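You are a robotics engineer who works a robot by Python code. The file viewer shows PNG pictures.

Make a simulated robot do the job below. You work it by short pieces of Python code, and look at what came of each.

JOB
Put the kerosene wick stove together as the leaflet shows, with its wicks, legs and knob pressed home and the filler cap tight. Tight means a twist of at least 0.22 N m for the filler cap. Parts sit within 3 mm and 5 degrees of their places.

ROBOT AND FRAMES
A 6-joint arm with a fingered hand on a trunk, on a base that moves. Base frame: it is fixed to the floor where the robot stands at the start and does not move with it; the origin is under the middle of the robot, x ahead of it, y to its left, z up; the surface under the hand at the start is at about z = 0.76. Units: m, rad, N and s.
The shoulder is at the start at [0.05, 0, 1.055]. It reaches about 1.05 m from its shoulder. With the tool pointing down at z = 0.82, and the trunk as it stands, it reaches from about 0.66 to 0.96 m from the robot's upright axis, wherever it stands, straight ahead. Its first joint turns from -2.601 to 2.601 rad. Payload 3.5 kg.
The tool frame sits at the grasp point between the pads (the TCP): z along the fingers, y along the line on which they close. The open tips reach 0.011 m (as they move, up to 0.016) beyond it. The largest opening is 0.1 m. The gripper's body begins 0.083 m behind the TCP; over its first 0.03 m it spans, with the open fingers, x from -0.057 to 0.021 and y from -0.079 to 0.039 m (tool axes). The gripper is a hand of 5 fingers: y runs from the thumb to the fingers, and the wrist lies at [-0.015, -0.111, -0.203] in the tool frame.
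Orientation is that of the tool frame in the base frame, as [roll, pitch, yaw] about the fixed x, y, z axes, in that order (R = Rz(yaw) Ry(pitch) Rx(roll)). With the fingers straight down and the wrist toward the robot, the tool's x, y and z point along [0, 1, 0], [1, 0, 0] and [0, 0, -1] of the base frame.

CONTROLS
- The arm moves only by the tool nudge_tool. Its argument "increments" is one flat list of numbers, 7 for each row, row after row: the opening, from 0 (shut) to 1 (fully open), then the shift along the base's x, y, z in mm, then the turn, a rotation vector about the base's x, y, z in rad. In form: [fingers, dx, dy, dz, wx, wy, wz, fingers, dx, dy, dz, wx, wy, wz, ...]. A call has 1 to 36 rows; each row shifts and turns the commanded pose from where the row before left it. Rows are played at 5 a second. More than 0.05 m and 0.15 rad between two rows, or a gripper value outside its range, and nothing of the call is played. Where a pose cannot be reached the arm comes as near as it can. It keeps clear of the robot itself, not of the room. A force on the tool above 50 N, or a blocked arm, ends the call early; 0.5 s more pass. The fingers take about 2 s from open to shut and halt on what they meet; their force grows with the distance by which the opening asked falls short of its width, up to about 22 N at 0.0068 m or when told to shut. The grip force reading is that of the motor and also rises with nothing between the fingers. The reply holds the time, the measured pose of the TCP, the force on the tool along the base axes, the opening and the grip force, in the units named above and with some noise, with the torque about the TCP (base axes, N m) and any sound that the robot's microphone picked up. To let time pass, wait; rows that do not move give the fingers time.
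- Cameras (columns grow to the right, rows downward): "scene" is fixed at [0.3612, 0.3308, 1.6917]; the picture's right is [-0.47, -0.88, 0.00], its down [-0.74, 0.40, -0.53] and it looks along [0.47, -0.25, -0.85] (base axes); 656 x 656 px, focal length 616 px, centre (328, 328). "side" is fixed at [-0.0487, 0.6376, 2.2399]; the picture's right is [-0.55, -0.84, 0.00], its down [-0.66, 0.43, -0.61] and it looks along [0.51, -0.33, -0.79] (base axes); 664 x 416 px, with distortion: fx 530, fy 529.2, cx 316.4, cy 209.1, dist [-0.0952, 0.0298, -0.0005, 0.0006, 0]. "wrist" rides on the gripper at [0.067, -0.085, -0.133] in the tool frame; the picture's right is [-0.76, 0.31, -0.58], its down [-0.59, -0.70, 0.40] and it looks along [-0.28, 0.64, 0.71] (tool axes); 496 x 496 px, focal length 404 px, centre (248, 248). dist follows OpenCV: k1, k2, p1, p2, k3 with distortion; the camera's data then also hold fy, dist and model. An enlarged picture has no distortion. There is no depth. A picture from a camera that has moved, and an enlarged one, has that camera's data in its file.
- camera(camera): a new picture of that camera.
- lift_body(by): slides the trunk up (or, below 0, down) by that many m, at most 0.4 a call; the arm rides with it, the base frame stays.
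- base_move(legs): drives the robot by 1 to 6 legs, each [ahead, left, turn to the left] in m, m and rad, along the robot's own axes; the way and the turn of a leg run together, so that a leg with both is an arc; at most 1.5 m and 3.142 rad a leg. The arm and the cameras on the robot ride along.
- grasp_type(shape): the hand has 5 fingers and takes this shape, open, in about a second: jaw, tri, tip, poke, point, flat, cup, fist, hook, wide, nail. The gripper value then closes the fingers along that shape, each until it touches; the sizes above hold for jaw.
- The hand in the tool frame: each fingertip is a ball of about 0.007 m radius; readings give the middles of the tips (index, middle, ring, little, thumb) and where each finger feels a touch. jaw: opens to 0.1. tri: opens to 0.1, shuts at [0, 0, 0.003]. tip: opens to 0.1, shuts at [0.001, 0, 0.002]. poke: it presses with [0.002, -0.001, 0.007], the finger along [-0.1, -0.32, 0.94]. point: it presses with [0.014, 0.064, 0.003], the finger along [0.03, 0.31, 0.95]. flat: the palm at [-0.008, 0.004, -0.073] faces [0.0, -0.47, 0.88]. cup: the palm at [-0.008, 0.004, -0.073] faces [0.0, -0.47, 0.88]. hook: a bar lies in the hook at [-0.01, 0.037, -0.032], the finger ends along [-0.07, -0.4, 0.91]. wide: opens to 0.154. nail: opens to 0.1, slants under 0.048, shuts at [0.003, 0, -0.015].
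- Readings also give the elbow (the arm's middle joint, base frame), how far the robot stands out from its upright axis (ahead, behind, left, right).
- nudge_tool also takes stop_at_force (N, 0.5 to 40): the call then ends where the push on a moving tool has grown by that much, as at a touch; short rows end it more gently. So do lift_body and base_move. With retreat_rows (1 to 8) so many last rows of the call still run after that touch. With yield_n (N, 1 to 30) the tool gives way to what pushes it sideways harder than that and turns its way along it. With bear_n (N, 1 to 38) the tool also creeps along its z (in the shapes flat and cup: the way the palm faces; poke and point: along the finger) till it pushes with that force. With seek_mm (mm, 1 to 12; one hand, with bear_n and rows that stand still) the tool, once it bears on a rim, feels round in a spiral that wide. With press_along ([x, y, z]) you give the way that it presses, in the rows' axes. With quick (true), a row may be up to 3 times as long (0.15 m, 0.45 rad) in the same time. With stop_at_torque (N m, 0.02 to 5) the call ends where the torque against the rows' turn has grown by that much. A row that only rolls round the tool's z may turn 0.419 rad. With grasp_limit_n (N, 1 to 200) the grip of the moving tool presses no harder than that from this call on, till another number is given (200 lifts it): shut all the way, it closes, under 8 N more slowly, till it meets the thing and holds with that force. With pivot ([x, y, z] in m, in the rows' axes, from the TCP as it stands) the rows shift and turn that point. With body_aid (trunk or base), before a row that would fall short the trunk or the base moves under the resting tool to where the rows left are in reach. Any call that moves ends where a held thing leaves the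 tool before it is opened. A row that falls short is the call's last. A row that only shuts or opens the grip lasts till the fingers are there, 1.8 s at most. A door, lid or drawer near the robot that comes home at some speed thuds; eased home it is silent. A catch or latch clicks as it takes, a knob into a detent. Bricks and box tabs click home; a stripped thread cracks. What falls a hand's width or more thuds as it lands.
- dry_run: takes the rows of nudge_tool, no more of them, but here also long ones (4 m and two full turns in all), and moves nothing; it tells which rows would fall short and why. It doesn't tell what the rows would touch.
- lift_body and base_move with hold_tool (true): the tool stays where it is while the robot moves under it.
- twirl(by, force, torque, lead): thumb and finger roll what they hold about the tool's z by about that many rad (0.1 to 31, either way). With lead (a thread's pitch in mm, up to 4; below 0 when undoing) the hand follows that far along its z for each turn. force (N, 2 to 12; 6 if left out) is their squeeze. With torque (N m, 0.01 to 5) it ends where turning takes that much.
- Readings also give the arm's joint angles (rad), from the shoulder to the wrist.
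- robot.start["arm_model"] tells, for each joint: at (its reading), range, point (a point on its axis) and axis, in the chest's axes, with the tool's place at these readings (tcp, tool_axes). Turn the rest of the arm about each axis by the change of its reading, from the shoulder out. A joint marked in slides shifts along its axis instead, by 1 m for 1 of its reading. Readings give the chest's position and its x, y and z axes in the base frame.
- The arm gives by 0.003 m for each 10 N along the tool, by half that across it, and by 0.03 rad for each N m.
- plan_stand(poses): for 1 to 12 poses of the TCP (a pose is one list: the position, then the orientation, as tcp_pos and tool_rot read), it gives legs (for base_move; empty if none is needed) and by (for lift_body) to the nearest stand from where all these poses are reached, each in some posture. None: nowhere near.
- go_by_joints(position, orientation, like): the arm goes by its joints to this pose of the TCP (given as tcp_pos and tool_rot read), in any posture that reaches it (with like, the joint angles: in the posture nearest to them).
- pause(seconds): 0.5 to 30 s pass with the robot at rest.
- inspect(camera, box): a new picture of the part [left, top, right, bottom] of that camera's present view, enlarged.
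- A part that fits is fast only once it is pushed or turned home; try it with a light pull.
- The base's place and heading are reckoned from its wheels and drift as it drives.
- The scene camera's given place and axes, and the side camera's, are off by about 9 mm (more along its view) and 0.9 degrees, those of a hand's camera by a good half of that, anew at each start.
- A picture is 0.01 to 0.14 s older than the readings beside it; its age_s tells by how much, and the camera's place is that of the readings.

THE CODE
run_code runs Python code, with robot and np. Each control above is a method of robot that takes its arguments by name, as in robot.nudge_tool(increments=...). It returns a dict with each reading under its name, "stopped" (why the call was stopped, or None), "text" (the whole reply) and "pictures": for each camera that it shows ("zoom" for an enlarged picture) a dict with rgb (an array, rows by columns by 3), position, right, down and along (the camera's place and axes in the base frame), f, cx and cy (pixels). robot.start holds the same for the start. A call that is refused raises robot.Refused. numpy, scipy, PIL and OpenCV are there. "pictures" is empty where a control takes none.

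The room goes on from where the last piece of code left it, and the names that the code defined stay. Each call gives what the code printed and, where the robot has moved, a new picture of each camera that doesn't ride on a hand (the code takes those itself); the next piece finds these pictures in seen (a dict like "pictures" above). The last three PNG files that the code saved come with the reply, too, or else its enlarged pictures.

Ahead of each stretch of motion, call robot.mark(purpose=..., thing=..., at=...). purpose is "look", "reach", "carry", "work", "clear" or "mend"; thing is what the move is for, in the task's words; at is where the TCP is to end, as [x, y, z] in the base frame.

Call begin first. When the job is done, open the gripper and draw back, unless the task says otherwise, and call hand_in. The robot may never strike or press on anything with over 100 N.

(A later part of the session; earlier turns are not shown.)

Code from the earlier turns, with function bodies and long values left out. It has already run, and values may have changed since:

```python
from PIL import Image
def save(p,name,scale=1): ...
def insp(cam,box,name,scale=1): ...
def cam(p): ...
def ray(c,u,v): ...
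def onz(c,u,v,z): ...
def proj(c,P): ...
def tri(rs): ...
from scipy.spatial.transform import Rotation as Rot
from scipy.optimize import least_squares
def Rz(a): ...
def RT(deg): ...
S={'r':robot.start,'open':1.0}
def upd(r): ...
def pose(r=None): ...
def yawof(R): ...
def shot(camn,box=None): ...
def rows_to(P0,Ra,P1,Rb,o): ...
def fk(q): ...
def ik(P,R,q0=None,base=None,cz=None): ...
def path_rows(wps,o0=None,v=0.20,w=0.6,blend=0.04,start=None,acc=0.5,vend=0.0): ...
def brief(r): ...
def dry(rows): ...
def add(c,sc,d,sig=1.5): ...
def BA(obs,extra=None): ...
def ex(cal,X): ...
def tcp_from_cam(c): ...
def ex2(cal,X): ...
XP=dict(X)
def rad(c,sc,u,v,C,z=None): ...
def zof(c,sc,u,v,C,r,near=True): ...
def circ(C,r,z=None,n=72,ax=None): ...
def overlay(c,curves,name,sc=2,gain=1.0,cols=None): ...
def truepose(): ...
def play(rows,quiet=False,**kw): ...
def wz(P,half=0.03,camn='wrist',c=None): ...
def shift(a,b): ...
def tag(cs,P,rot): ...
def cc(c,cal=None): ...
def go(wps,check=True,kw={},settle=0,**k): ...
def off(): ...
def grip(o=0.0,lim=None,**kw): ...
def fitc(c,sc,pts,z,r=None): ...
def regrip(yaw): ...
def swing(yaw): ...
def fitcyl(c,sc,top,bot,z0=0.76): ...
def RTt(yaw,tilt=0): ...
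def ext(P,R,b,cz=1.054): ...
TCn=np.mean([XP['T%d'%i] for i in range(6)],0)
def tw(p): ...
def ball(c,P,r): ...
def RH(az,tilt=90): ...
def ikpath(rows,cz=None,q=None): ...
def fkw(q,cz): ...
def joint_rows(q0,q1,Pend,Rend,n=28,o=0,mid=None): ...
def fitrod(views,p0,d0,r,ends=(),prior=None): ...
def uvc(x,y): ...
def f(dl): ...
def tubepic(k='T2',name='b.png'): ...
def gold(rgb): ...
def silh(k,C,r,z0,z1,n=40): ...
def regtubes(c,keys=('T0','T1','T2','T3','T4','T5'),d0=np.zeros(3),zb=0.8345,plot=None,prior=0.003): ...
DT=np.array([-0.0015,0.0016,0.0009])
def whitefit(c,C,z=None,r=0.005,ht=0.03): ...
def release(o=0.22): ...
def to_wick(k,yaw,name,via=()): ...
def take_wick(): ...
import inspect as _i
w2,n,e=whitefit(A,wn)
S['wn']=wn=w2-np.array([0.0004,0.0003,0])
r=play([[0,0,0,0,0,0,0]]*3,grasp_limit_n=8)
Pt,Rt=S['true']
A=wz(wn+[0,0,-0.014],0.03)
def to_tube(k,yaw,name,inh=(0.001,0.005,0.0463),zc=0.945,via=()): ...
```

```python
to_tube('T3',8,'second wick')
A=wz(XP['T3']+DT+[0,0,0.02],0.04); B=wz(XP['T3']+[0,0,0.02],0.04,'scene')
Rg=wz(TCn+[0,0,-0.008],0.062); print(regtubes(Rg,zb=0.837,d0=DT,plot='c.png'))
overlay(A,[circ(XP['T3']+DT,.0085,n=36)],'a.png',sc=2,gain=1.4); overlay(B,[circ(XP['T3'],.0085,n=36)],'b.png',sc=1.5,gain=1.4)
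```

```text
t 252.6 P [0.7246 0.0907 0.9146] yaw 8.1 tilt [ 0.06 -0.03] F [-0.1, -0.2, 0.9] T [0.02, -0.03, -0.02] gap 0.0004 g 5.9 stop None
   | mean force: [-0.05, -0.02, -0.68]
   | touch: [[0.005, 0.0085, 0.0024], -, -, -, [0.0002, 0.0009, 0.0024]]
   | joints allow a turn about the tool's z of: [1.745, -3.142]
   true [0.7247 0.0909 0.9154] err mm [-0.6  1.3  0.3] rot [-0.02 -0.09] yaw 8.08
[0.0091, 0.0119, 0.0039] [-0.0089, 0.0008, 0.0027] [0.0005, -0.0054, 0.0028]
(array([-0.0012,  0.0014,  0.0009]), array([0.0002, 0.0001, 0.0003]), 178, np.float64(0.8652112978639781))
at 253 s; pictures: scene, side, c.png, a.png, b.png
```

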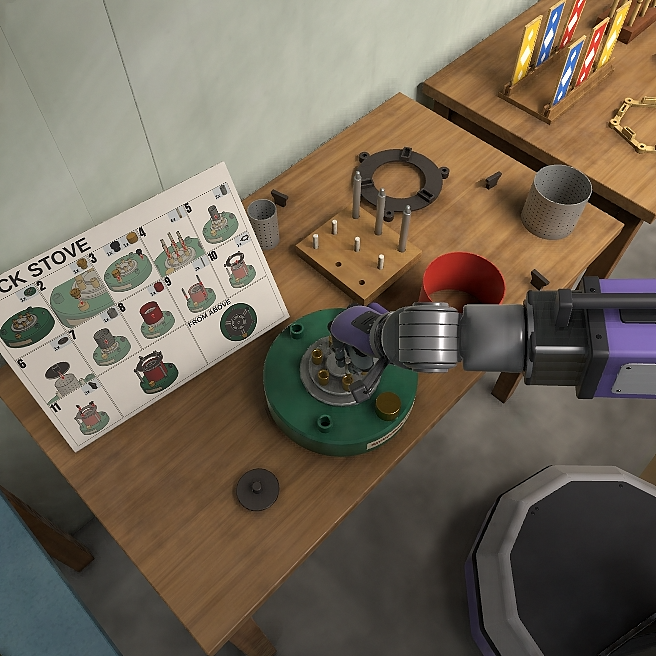

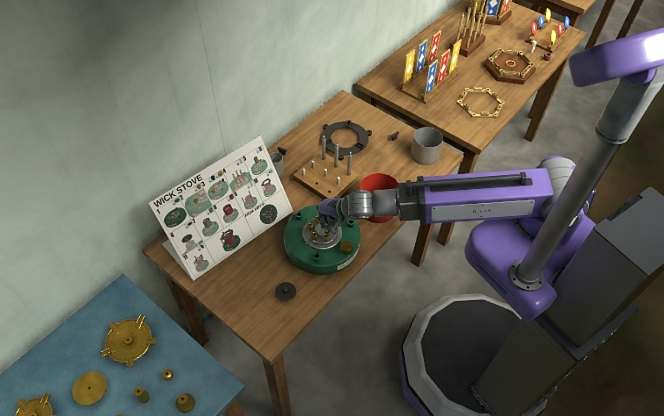

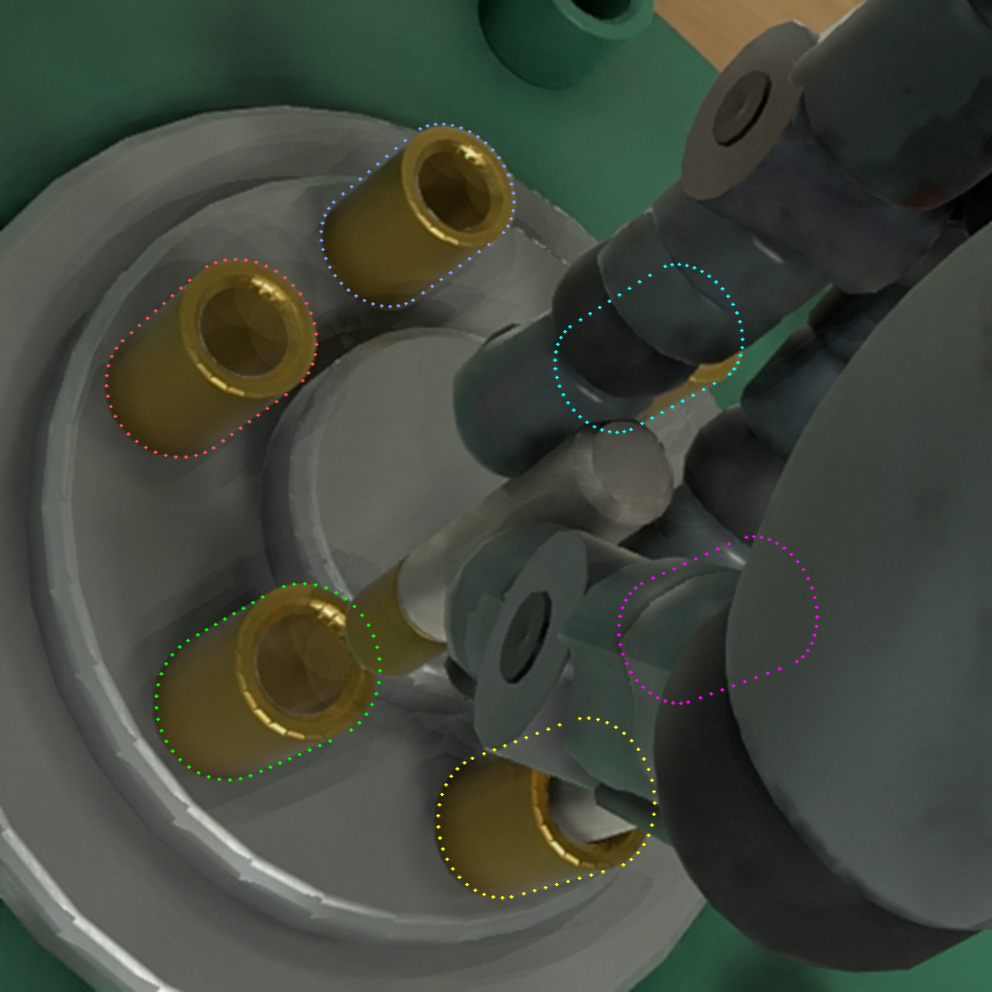

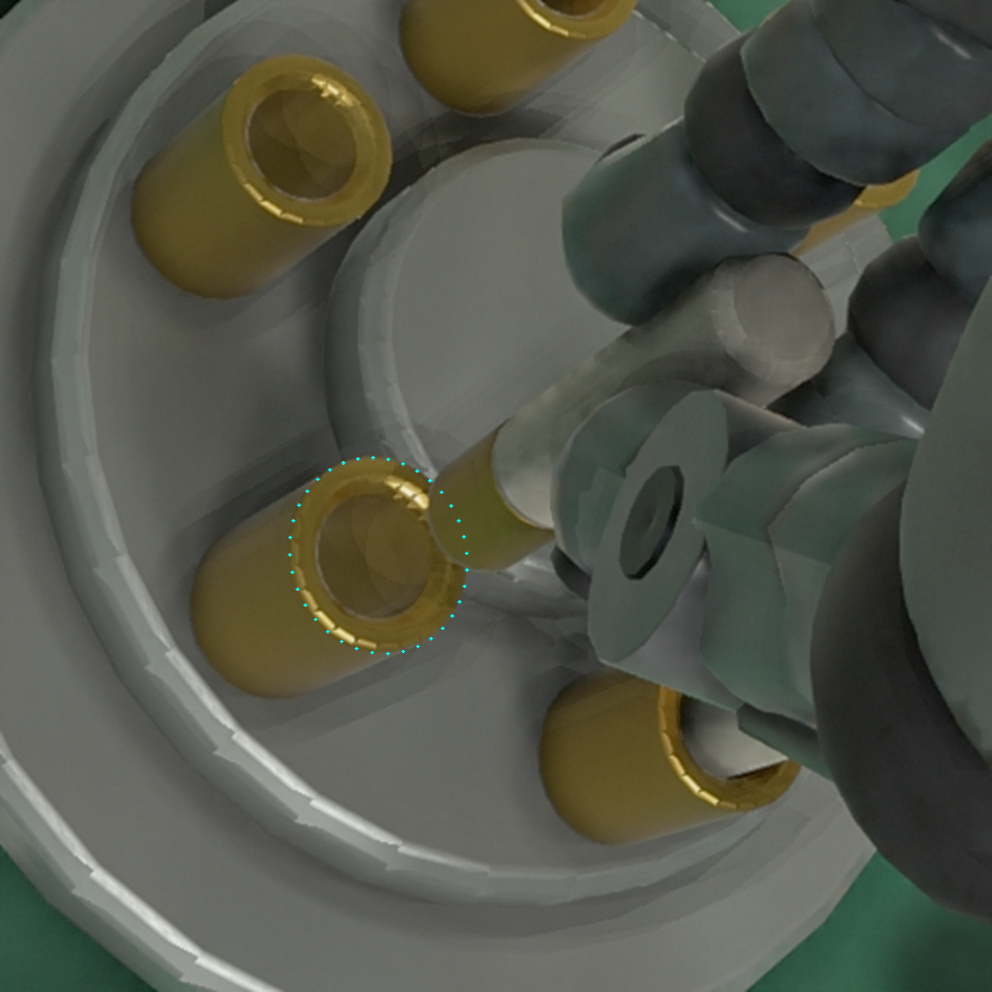

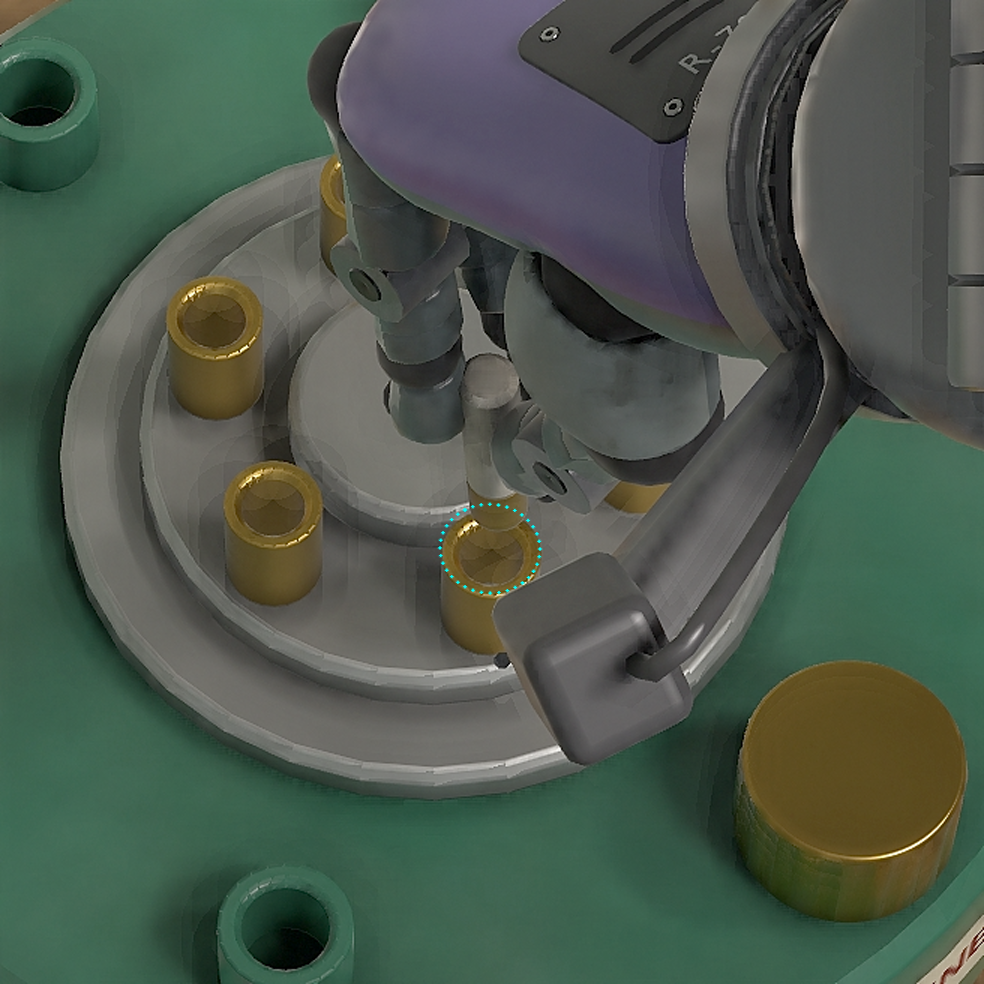

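```python
Pt,Rt=S['true']
top0=Pt+Rt@np.array([0.001,0.005,-0.0037])
p,d,o3,e,sd=fitrod([(A,2,[(497,428),(560,378),(630,327),(550,535),(520,557),(800,386),(450,463)]),(B,1.5,[(463,388),(466,450),(469,500),(519,380),(527,505)])],top0,[0,0,-1],0.005,ends=[(A,2,779,305),(B,1.5,491,375)])
print(p,d,o3,e,sd); bot=p+d*0.05; print('top in tool',Rt.T@(p-Pt),'bot in tool',Rt.T@(bot-Pt),'bot',bot,'mouth',XP['T3']+DT)
def rodcurves(p,d,L=0.05,r=0.005):
    e1=np.cross(d,[1,0,0.1]);e1/=np.linalg.norm(e1);e2=np.cross(d,e1);a=np.linspace(0,2*np.pi,30)[:,None]
    return [p+d*s+rr*(np.cos(a)*e1+np.sin(a)*e2) for s,rr in((0,r-0.001),(L-0.012,r),(L,r))]
overlay(A,rodcurves(p,d),'a.png',sc=2,gain=1.4)
overlay(B,[x-o3 for x in rodcurves(p,d)],'b.png',sc=1.5,gain=1.4)
im=Image.open('b.png'); im.crop((340,320,660,640)).resize((960,960),Image.LANCZOS).save('b.png')
```

```text
[0.731  0.0937 0.9212] [ 0.0873 -0.1062 -0.9905] [ 0.0004  0.0016 -0.0002] 0.8562851905302423 [0.0009 0.0005 0.0013 0.0177 0.0212 0.0006 0.0003 0.0009]
top in tool [ 0.0019  0.0066 -0.0058] bot in tool [-0.0039  0.0101  0.0438] bot [0.7354 0.0884 0.8716] mouth [0.7302 0.0913 0.8587]
at 253 s; pictures: a.png, b.png
```

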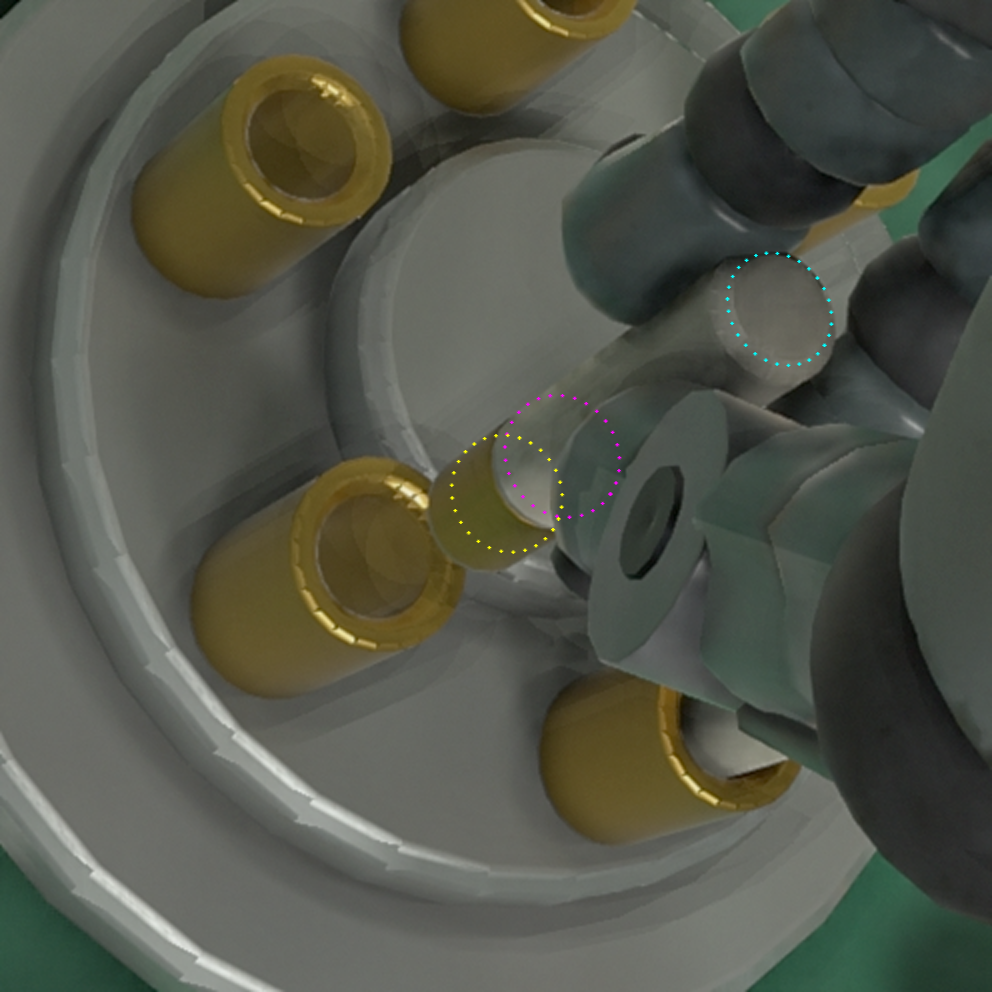

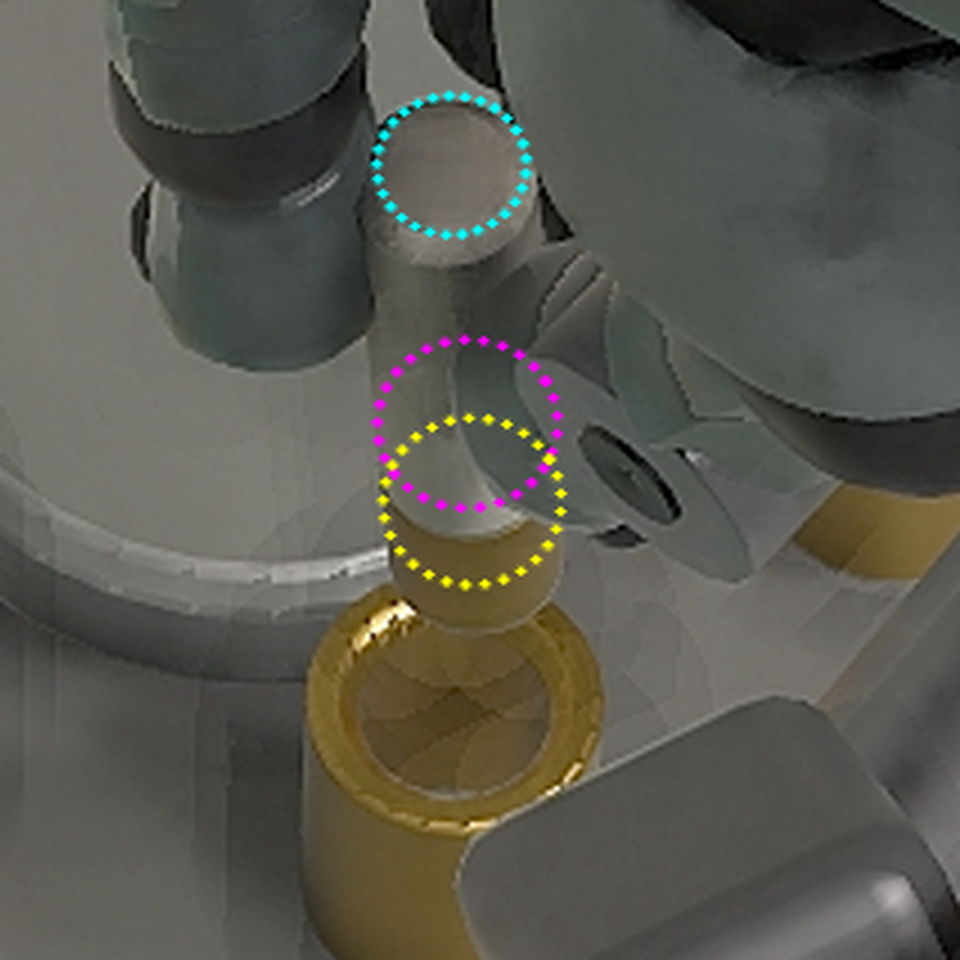

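```python
def fitwick(tops,bots,ztop=-0.0037,L=0.05):
    Pt,Rt=S['true']
    def f(x):
        p,b,o3=x[:3],x[3:6],x[6:9];res=[]
        for pts,X in((tops,p),(bots,b)):
            for c,sc,u,v in pts:
                o,w_=ray(cc(c),u/sc,v/sc);wr=c['name']=='wrist';res+=list(np.cross(X-o-(0 if wr else o3),w_)/(0.0002 if wr else 0.0003))
        res+=list((o3-DT)/0.0005)+[(np.linalg.norm(p-b)-L)/0.0005,((Rt.T@(p-Pt))[2]-ztop)/0.001]
        return np.array(res)
    p0=Pt+Rt@np.array([0.001,0.005,ztop]);s=least_squares(f,np.r_[p0,p0-[0,0,L],DT],x_scale=1e-3)
    p,b=s.x[:3],s.x[3:6];d=(b-p)/np.linalg.norm(b-p)
    print('top in tool',Rt.T@(p-Pt),'bot in tool',Rt.T@(b-Pt),'L',np.linalg.norm(b-p),'lean',np.degrees(d[:2]).round(1),'res',np.sqrt(np.mean(s.fun**2)))
    return p,b,d,s.x[6:9]
DT=np.array([-0.0012,0.0014,0.0009])
p,b,d,o3=fitwick([(A,2,779,307),(B,1.5,491,377)],[(A,2,487,511),(B,1.5,498.7,503.3)])
print(b,XP['T3']+DT,o3)
overlay(A,rodcurves(p,d),'a.png',sc=2,gain=1.4)
overlay(B,[x-o3 for x in rodcurves(p,d)],'b.png',sc=1.5,gain=1.4)
im=Image.open('b.png'); im.crop((340,320,660,640)).resize((960,960),Image.LANCZOS).save('b.png')
```

```text
top in tool [ 0.0015  0.0073 -0.0047] bot in tool [-0.0033  0.0083  0.0451] L 0.049972279534338755 lean [ 2.  -5.2] res 0.7902434457478681
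[0.7335 0.0888 0.8703] [0.7305 0.0911 0.8587] [-0.0001  0.0017  0.0013]
at 253 s; pictures: a.png, b.png
```

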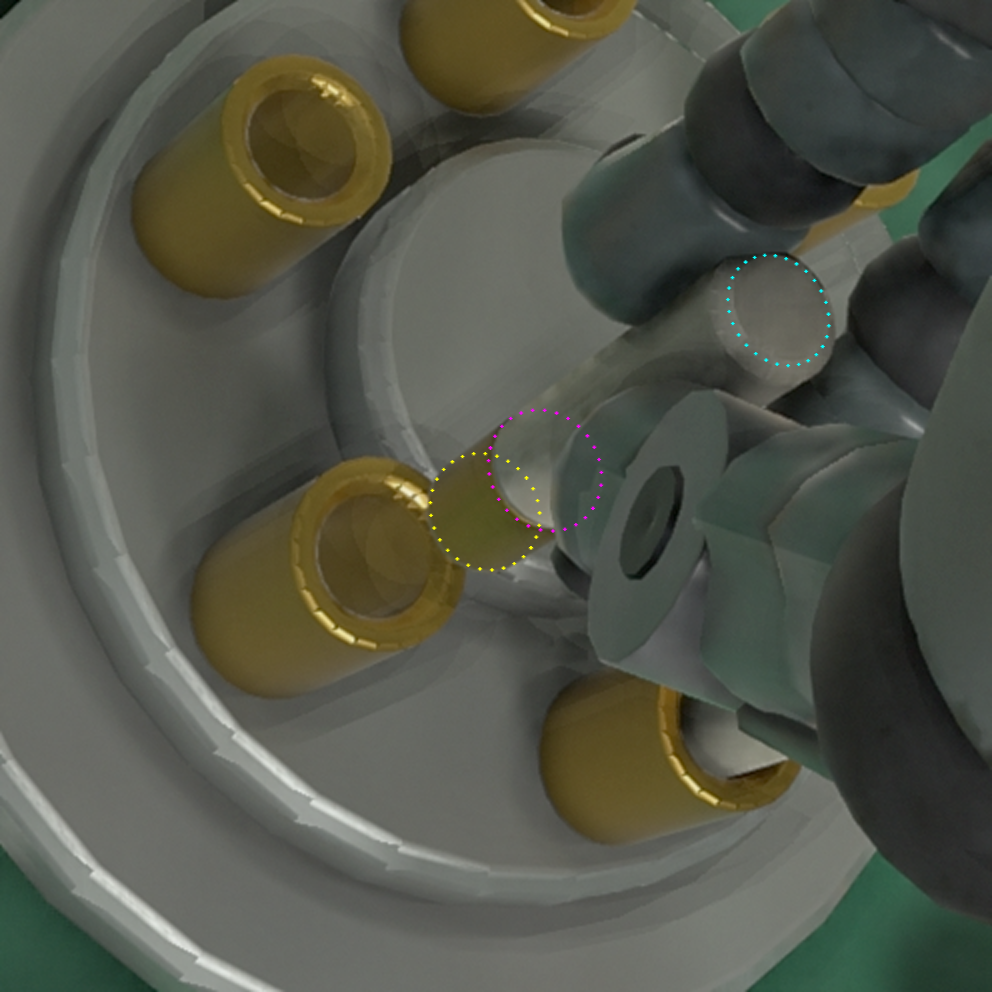

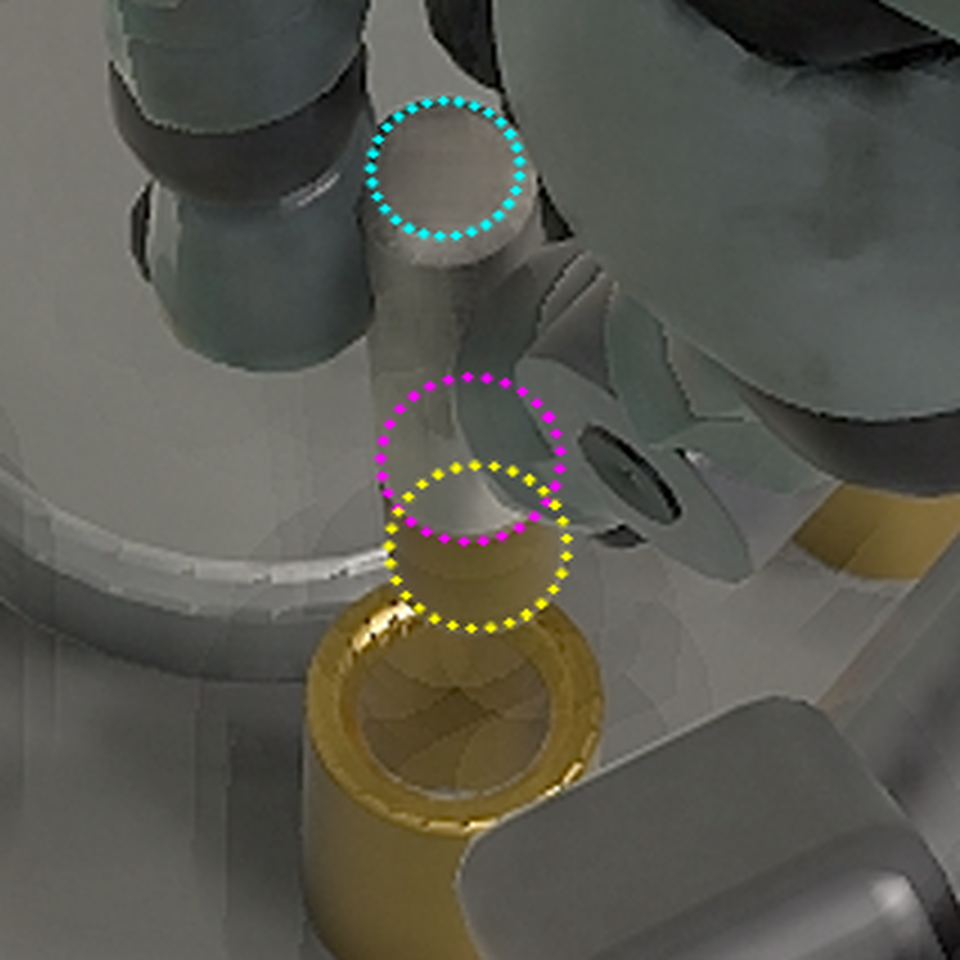

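```python
def align(b,d,target,yaw=None,v=0.04,gainrot=1.0,settle=2):
    Pt,Rt=S['true']; bt=Rt.T@(b-Pt); dt=Rt.T@d
    ax=np.cross(d,[0,0,-1]); Q=Rot.from_rotvec(ax/np.linalg.norm(ax)*np.arcsin(np.linalg.norm(ax))*gainrot).as_matrix()
    R2=Q@S['cmd'][1]; T=target-Q@Rt@bt
    go([(T+off()*0.5,R2,None)],v=v,w=0.3,settle=settle); S['bt'],S['dt']=bt,dt
    Pt,Rt=S['true']; print('end-target mm',(Pt+Rt@bt-target)*1000)
M=XP['T3']+DT
align(b+[-0.0003,0.0002,0.0005],d,M+[0,0,0.002])
def wickpic(M):
    Pt,Rt=S['true']; b=Pt+Rt@S['bt']; d=Rt@S['dt']
    A=wz(M+[0,0,0.006],0.02); overlay(A,rodcurves(b-d*0.05,d)[1:]+[circ(M,.0085,n=36),circ(M,.0056,n=36)],'a.png',sc=2,gain=1.4); return A
A=wickpic(M)
```

```text
t 253.9 P [0.725  0.0906 0.9062] yaw 8.2 tilt [5.27 2.  ] F [-0.1, 0.2, 0.3] T [0.0, 0.01, -0.01] gap 0.0004 g 5.6 stop None
   | mean force: [-0.04, 0.03, 0.05]
   | touch: [[0.0059, 0.0085, 0.003], -, -, -, [-0.0004, -0.0002, 0.0031]]
   | joints allow a turn about the tool's z of: [2.094, -3.491]
   true [0.7229 0.09   0.9051] err mm [-1.   1.7 -0.3] rot [5.29 2.06] yaw 8.15
end-target mm [-0.7931  1.1229 -0.4402]
at 254 s; pictures: scene, side, a.png
```

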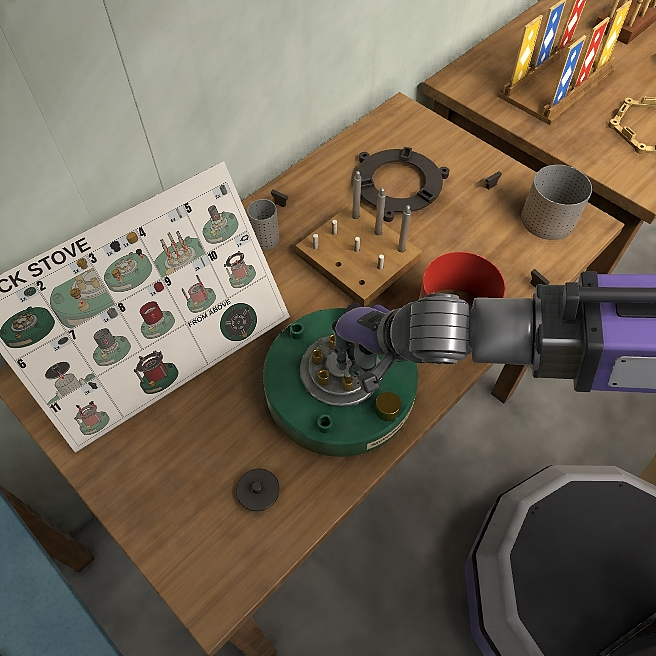

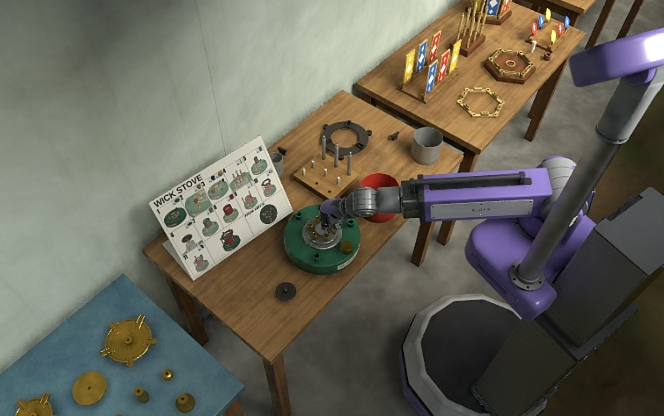

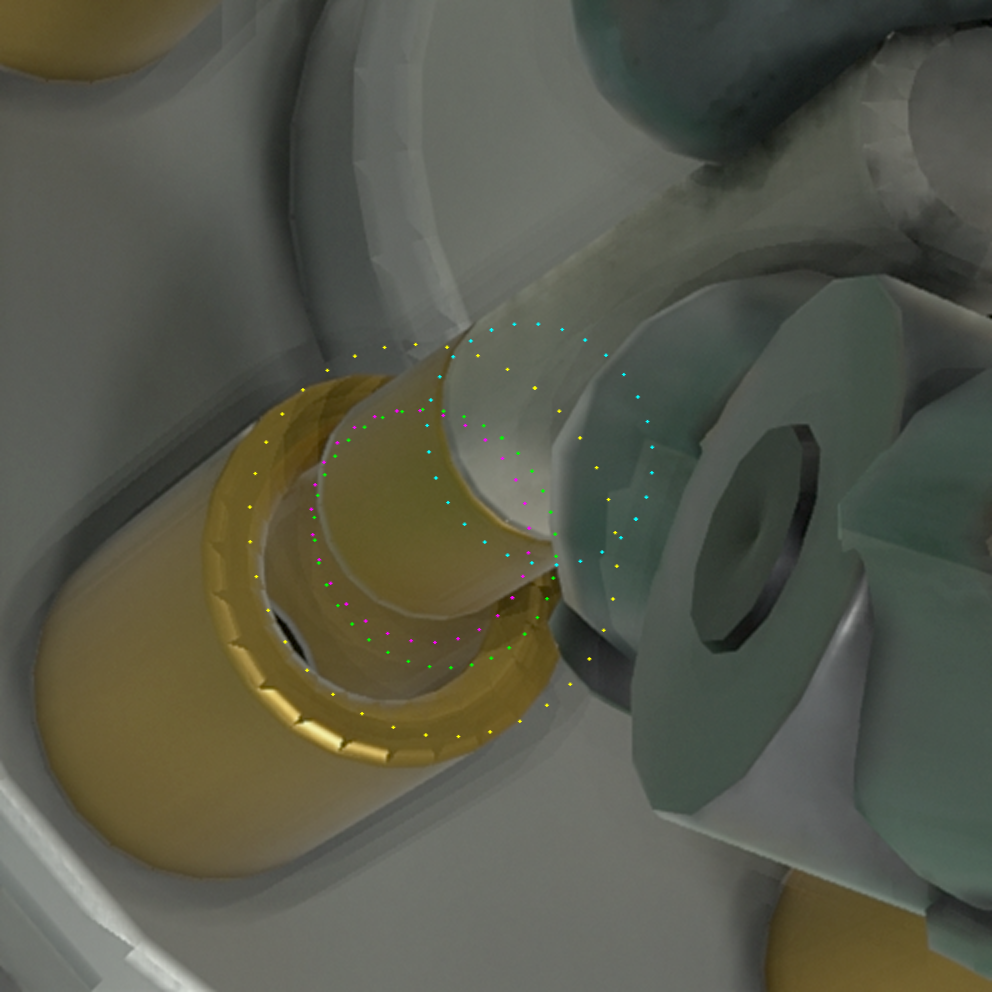

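```python
for i in range(3):
    Pt,Rt=truepose(); print(Pt,np.degrees(Rot.from_matrix(Rt@RT(yawof(Rt)).T).as_rotvec()),yawof(Rt),S['w']['r'].get('tcp_pos'),S['w']['r'].get('text','')[:300])
S['true']=(Pt,Rt)
Rg=wz(TCn+[0,0,-0.008],0.062); print(regtubes(Rg,zb=0.837,d0=DT,plot='c.png'))
A=wickpic(M)
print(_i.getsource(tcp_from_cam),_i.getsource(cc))
```

```text
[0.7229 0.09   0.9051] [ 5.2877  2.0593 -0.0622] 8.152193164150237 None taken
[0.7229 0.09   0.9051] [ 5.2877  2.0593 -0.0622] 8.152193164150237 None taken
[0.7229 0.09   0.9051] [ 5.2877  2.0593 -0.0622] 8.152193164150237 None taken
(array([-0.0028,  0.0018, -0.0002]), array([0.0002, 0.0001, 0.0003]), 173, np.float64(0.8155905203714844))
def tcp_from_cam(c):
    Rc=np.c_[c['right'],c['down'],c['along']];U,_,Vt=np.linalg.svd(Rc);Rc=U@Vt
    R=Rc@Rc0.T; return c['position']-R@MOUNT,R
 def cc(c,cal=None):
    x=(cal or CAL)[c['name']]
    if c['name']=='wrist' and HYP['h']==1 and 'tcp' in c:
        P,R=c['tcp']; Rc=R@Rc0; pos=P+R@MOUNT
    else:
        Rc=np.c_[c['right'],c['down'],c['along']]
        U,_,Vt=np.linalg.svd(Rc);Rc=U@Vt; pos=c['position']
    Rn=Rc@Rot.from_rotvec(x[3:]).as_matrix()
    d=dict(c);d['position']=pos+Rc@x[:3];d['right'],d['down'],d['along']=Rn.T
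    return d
at 254 s; pictures: c.png, a.png
```

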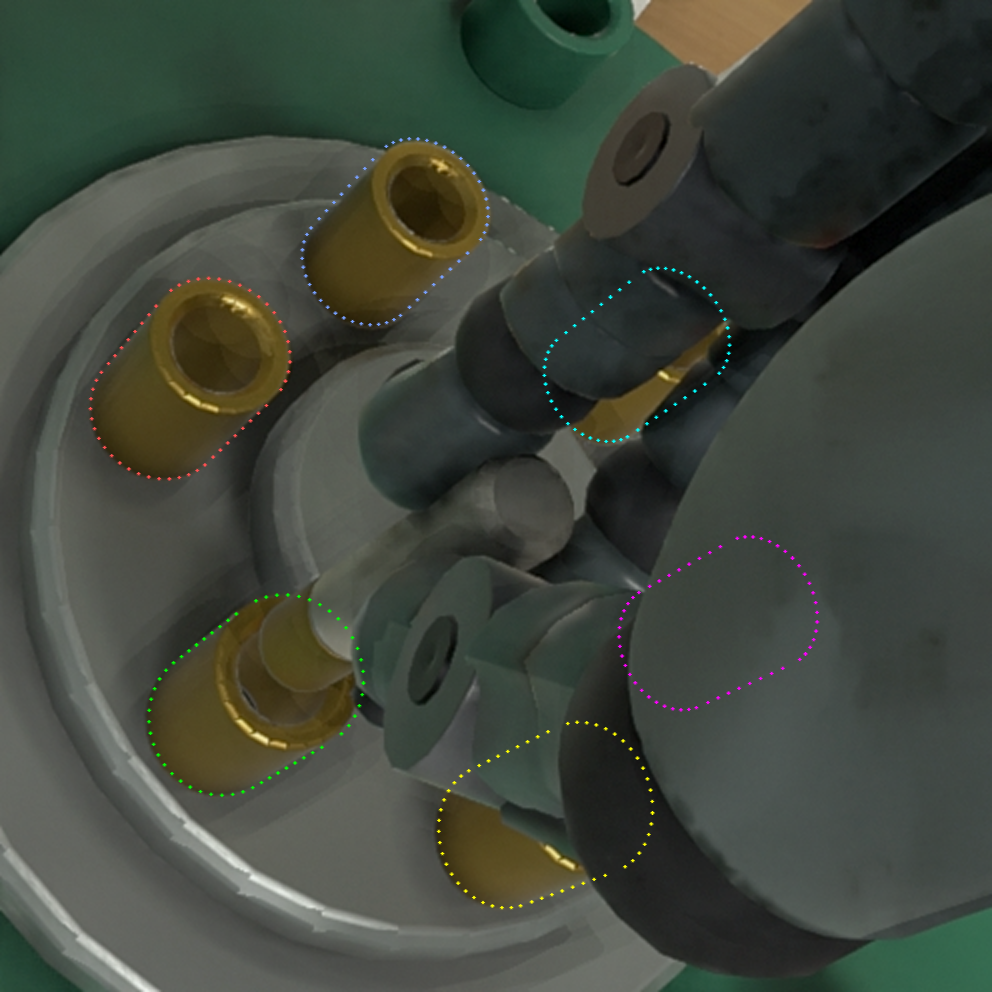

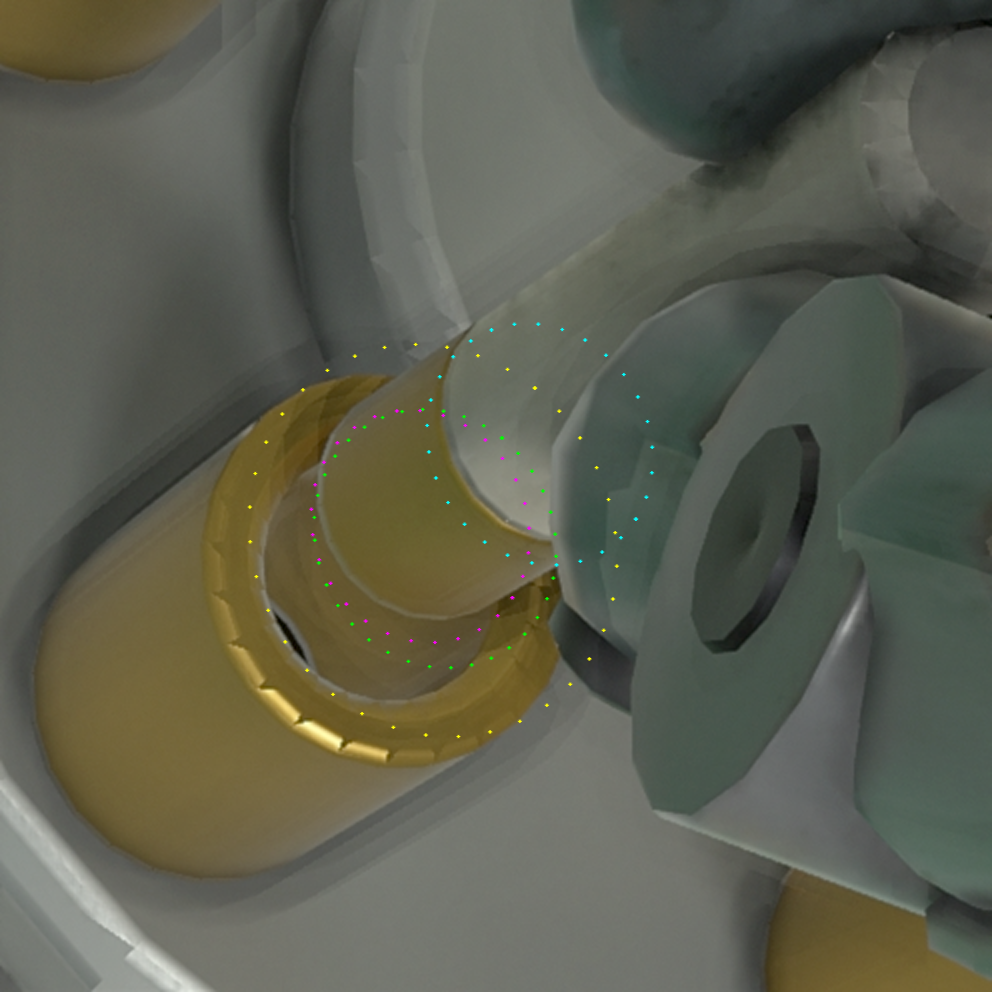

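```python
DT2=np.array([-0.0028,0.0018,-0.0002]); M2=XP['T3']+DT2
Pt,Rt=S['true']; b=Pt+Rt@S['bt']; print(b,M2)
k=cc(A)
for z in (b[2]-0.001,b[2],b[2]+0.001): print(z,(onz(k,427/2,504/2,z)-M2)*1000)
print(proj(k,M2)*2,(onz(k,386/2,571/2,M2[2])-M2)*1000)
B=wz(XP['T3']+[0,0,0.02],0.04,'scene'); overlay(B,[circ(XP['T3'],.0085,n=36)],'b.png',sc=1.5,gain=1.4)
im=Image.open('b.png'); im.crop((340,340,660,660)).resize((960,960),Image.LANCZOS).save('b.png')
```

```text
[0.7297 0.0922 0.8603] [0.7289 0.0915 0.8576]
0.8593022566219062 [2.2396 0.8471 1.6598]
0.8603022566219062 [1.7266 1.0304 2.6598]
0.8613022566219062 [1.2135 1.2136 3.6598]
[399.9976 567.2537] [-0.5368  0.4158  0.    ]
at 254 s; pictures: b.png
```

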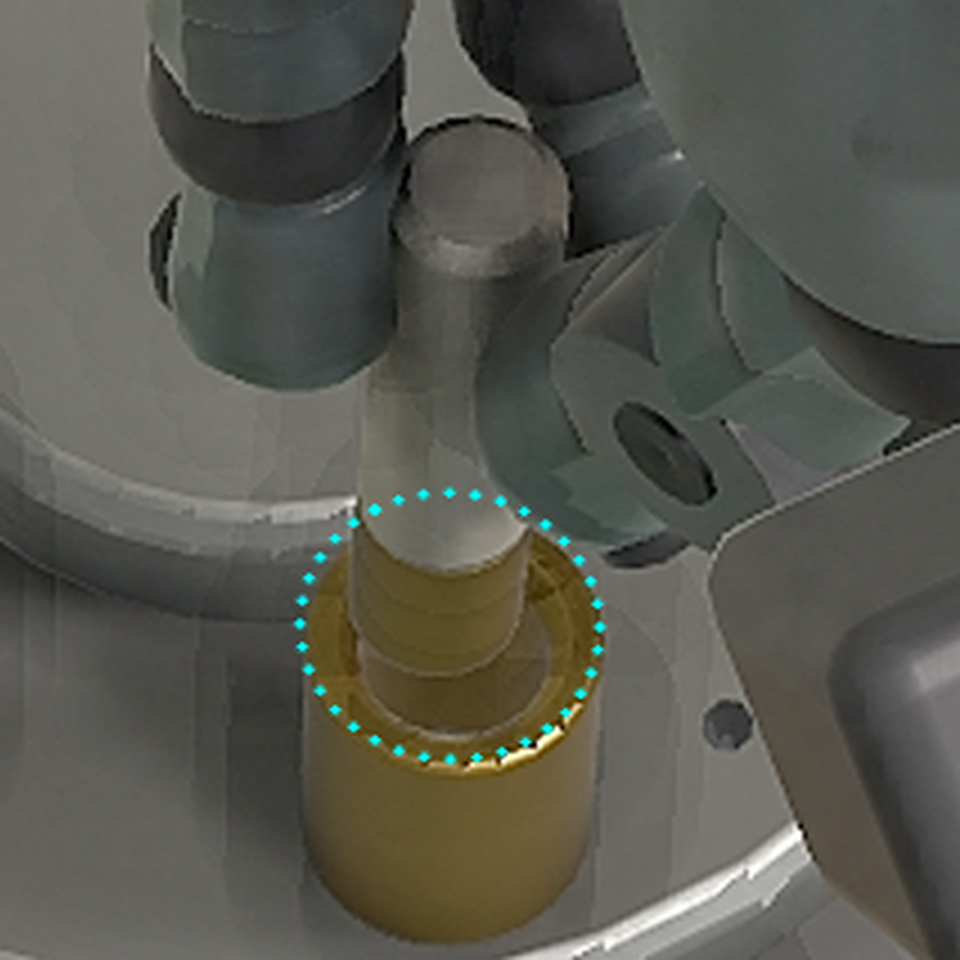

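```python
robot.mark(purpose='work',thing='second wick, press it home',at=[0.722,0.09,0.882])
r=play([[0,-1.7,-0.5,-0.5,0,0,0],[0,0,0,-2,0,0,0],[0,0,0,-2,0,0,0],[0,0,0,-3,0,0,0],[0,0.3,0.5,-3,0,0,0],[0,0.3,0.5,-3,0,0,0]],stop_at_force=3.5)
print(r['fingertips'][0],r['fingertips'][1],r['fingertips'][4])
A=wickpic(M2)
B=wz(XP['T3']+[0,0,0.02],0.04,'scene'); overlay(B,[circ(XP['T3'],.0085,n=36)],'b.png',sc=1.5,gain=1.4)
im=Image.open('b.png'); im.crop((340,340,660,660)).resize((960,960),Image.LANCZOS).save('b.png')
```

```text
t 255.7 P [0.722  0.0914 0.8933] yaw 8.2 tilt [5.27 2.  ] F [0.1, 0.1, -0.8] T [0.03, -0.03, 0.01] gap 0.0004 g 5.7 stop None
   | touch: [[0.0057, 0.0086, 0.0029], -, -, -, [-0.0003, 0.0003, 0.0031]]
   | joints allow a turn about the tool's z of: [2.269, -3.491]
   true [0.7222 0.0904 0.8935] err mm [-0.6  1.7  1.6] rot [5.24 1.88] yaw 8.22
[0.0091, 0.0119, 0.0039] [-0.0089, 0.0008, 0.0027] [0.0003, -0.0058, 0.0032]
at 256 s; pictures: scene, side, a.png, b.png
```

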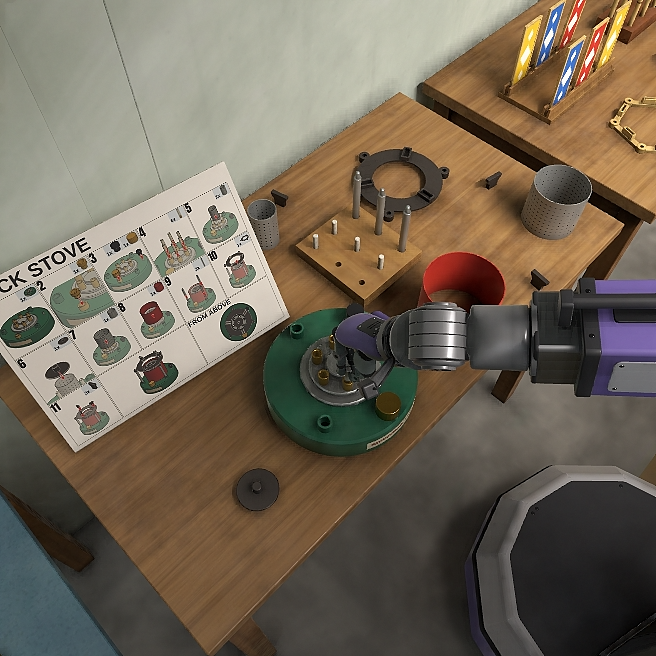

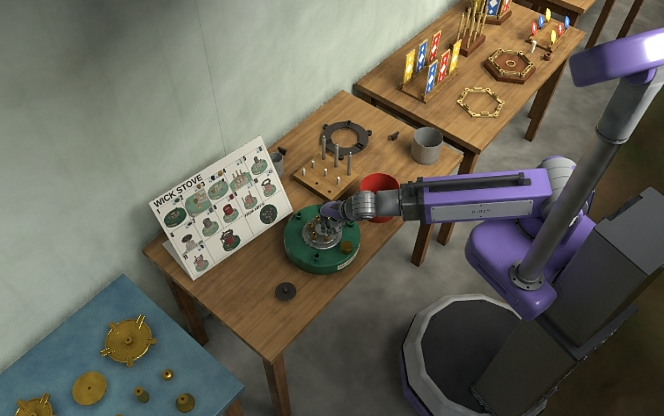

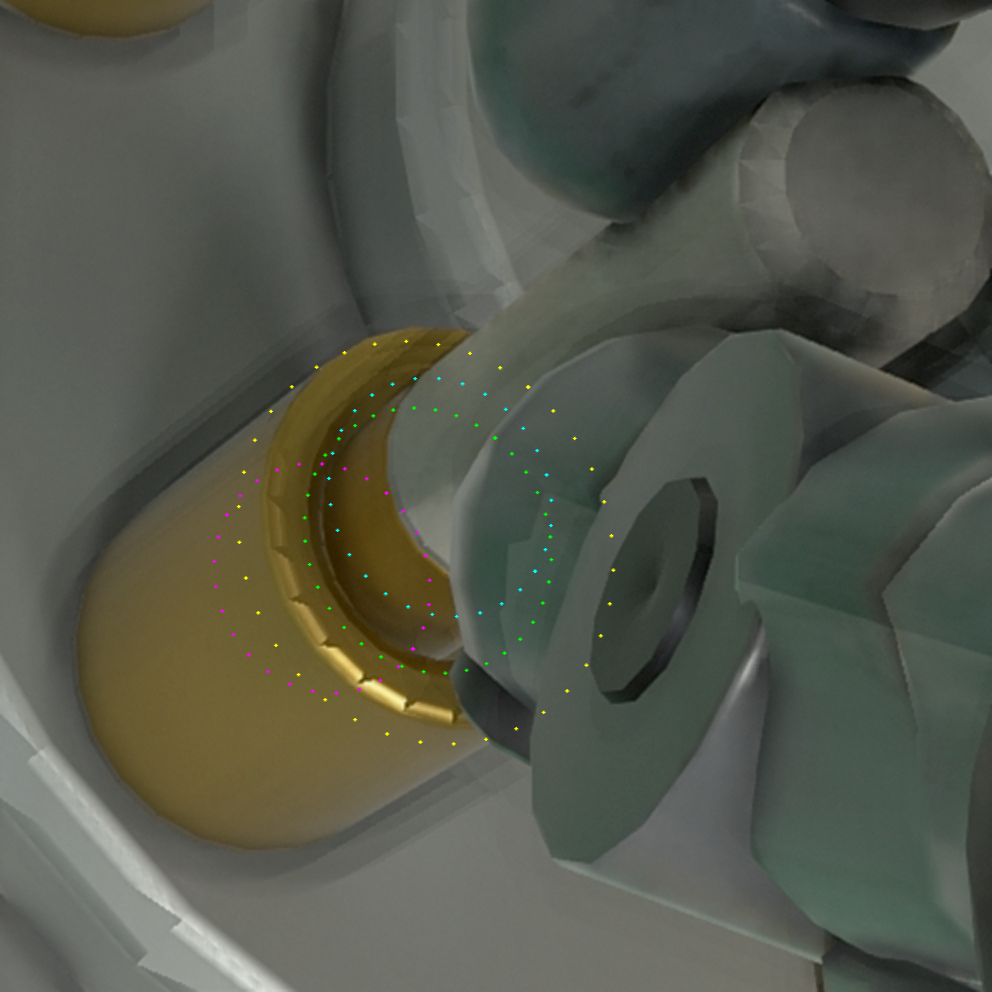

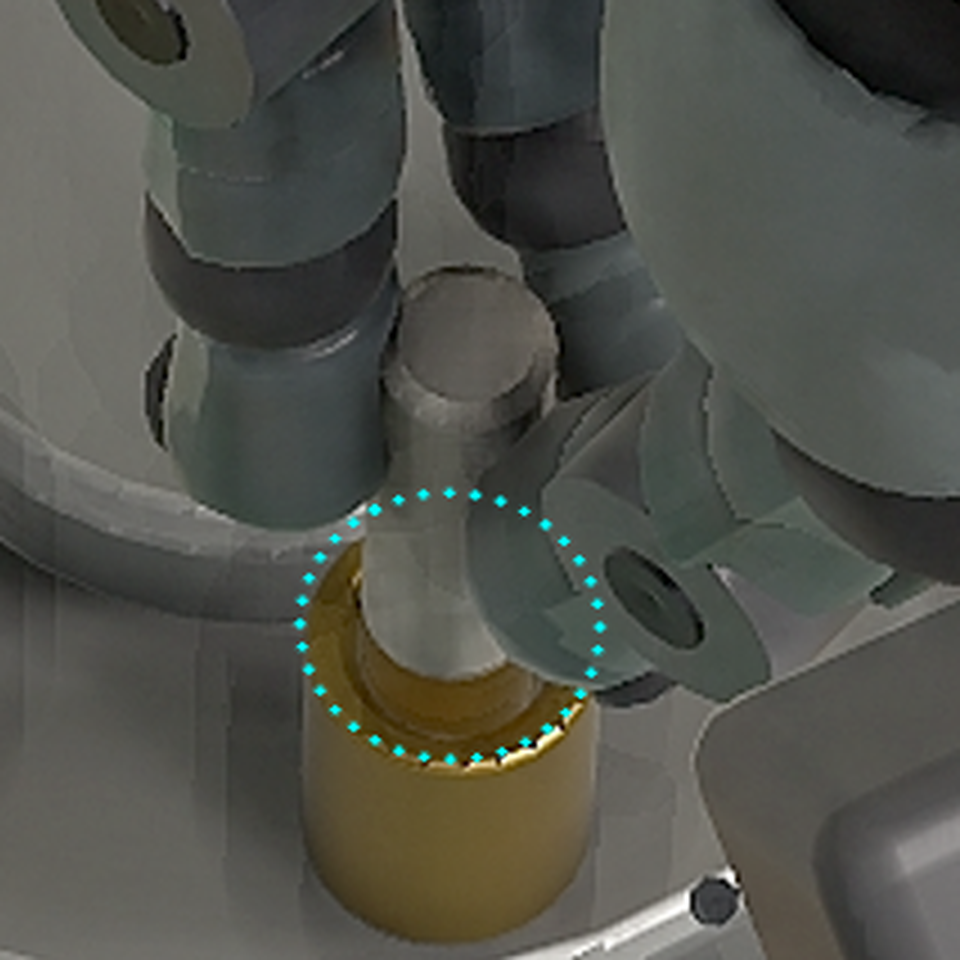

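```python
r=play([[0,1.1,-0.25,-2,0,0,0],[0,1.1,-0.25,-2,0,0,0]]+[[0,0,0,-2,0,0,0]]*6,stop_at_force=6)
print(r['fingertips'][0],r['fingertips'][1],r['fingertips'][4])
def scenepic(k,name='b.png'):
    B=wz(XP[k]+[0,0,0.02],0.04,'scene'); overlay(B,[circ(XP[k],.0085,n=36),circ(XP[k],.004,z=0.8865,n=20)],name,sc=1.5,gain=1.4)
    im=Image.open(name); im.crop((340,340,660,660)).resize((960,960),Image.LANCZOS).save(name); return B
B=scenepic('T3')
```

```text
t 257.8 P [0.7245 0.0901 0.8778] yaw 8.2 tilt [5.29 1.89] F [-1.1, -2.2, 2.3] T [0.03, -0.03, -0.01] gap 0.0004 g 8.2 stop None
   | touch: [[0.0051, 0.008, 0.003], -, -, -, [0.0011, 0.0007, 0.0027]]
   | joints allow a turn about the tool's z of: [2.269, -3.491]
   | heard: snap
   true [0.7254 0.0888 0.877 ] err mm [0.3 0.5 1.1] rot [5.33 1.9 ] yaw 8.24
[0.0091, 0.0119, 0.0039] [-0.0095, -0.0004, 0.0029] [0.0015, -0.0052, 0.0034]
at 258 s; pictures: scene, side, b.png
```

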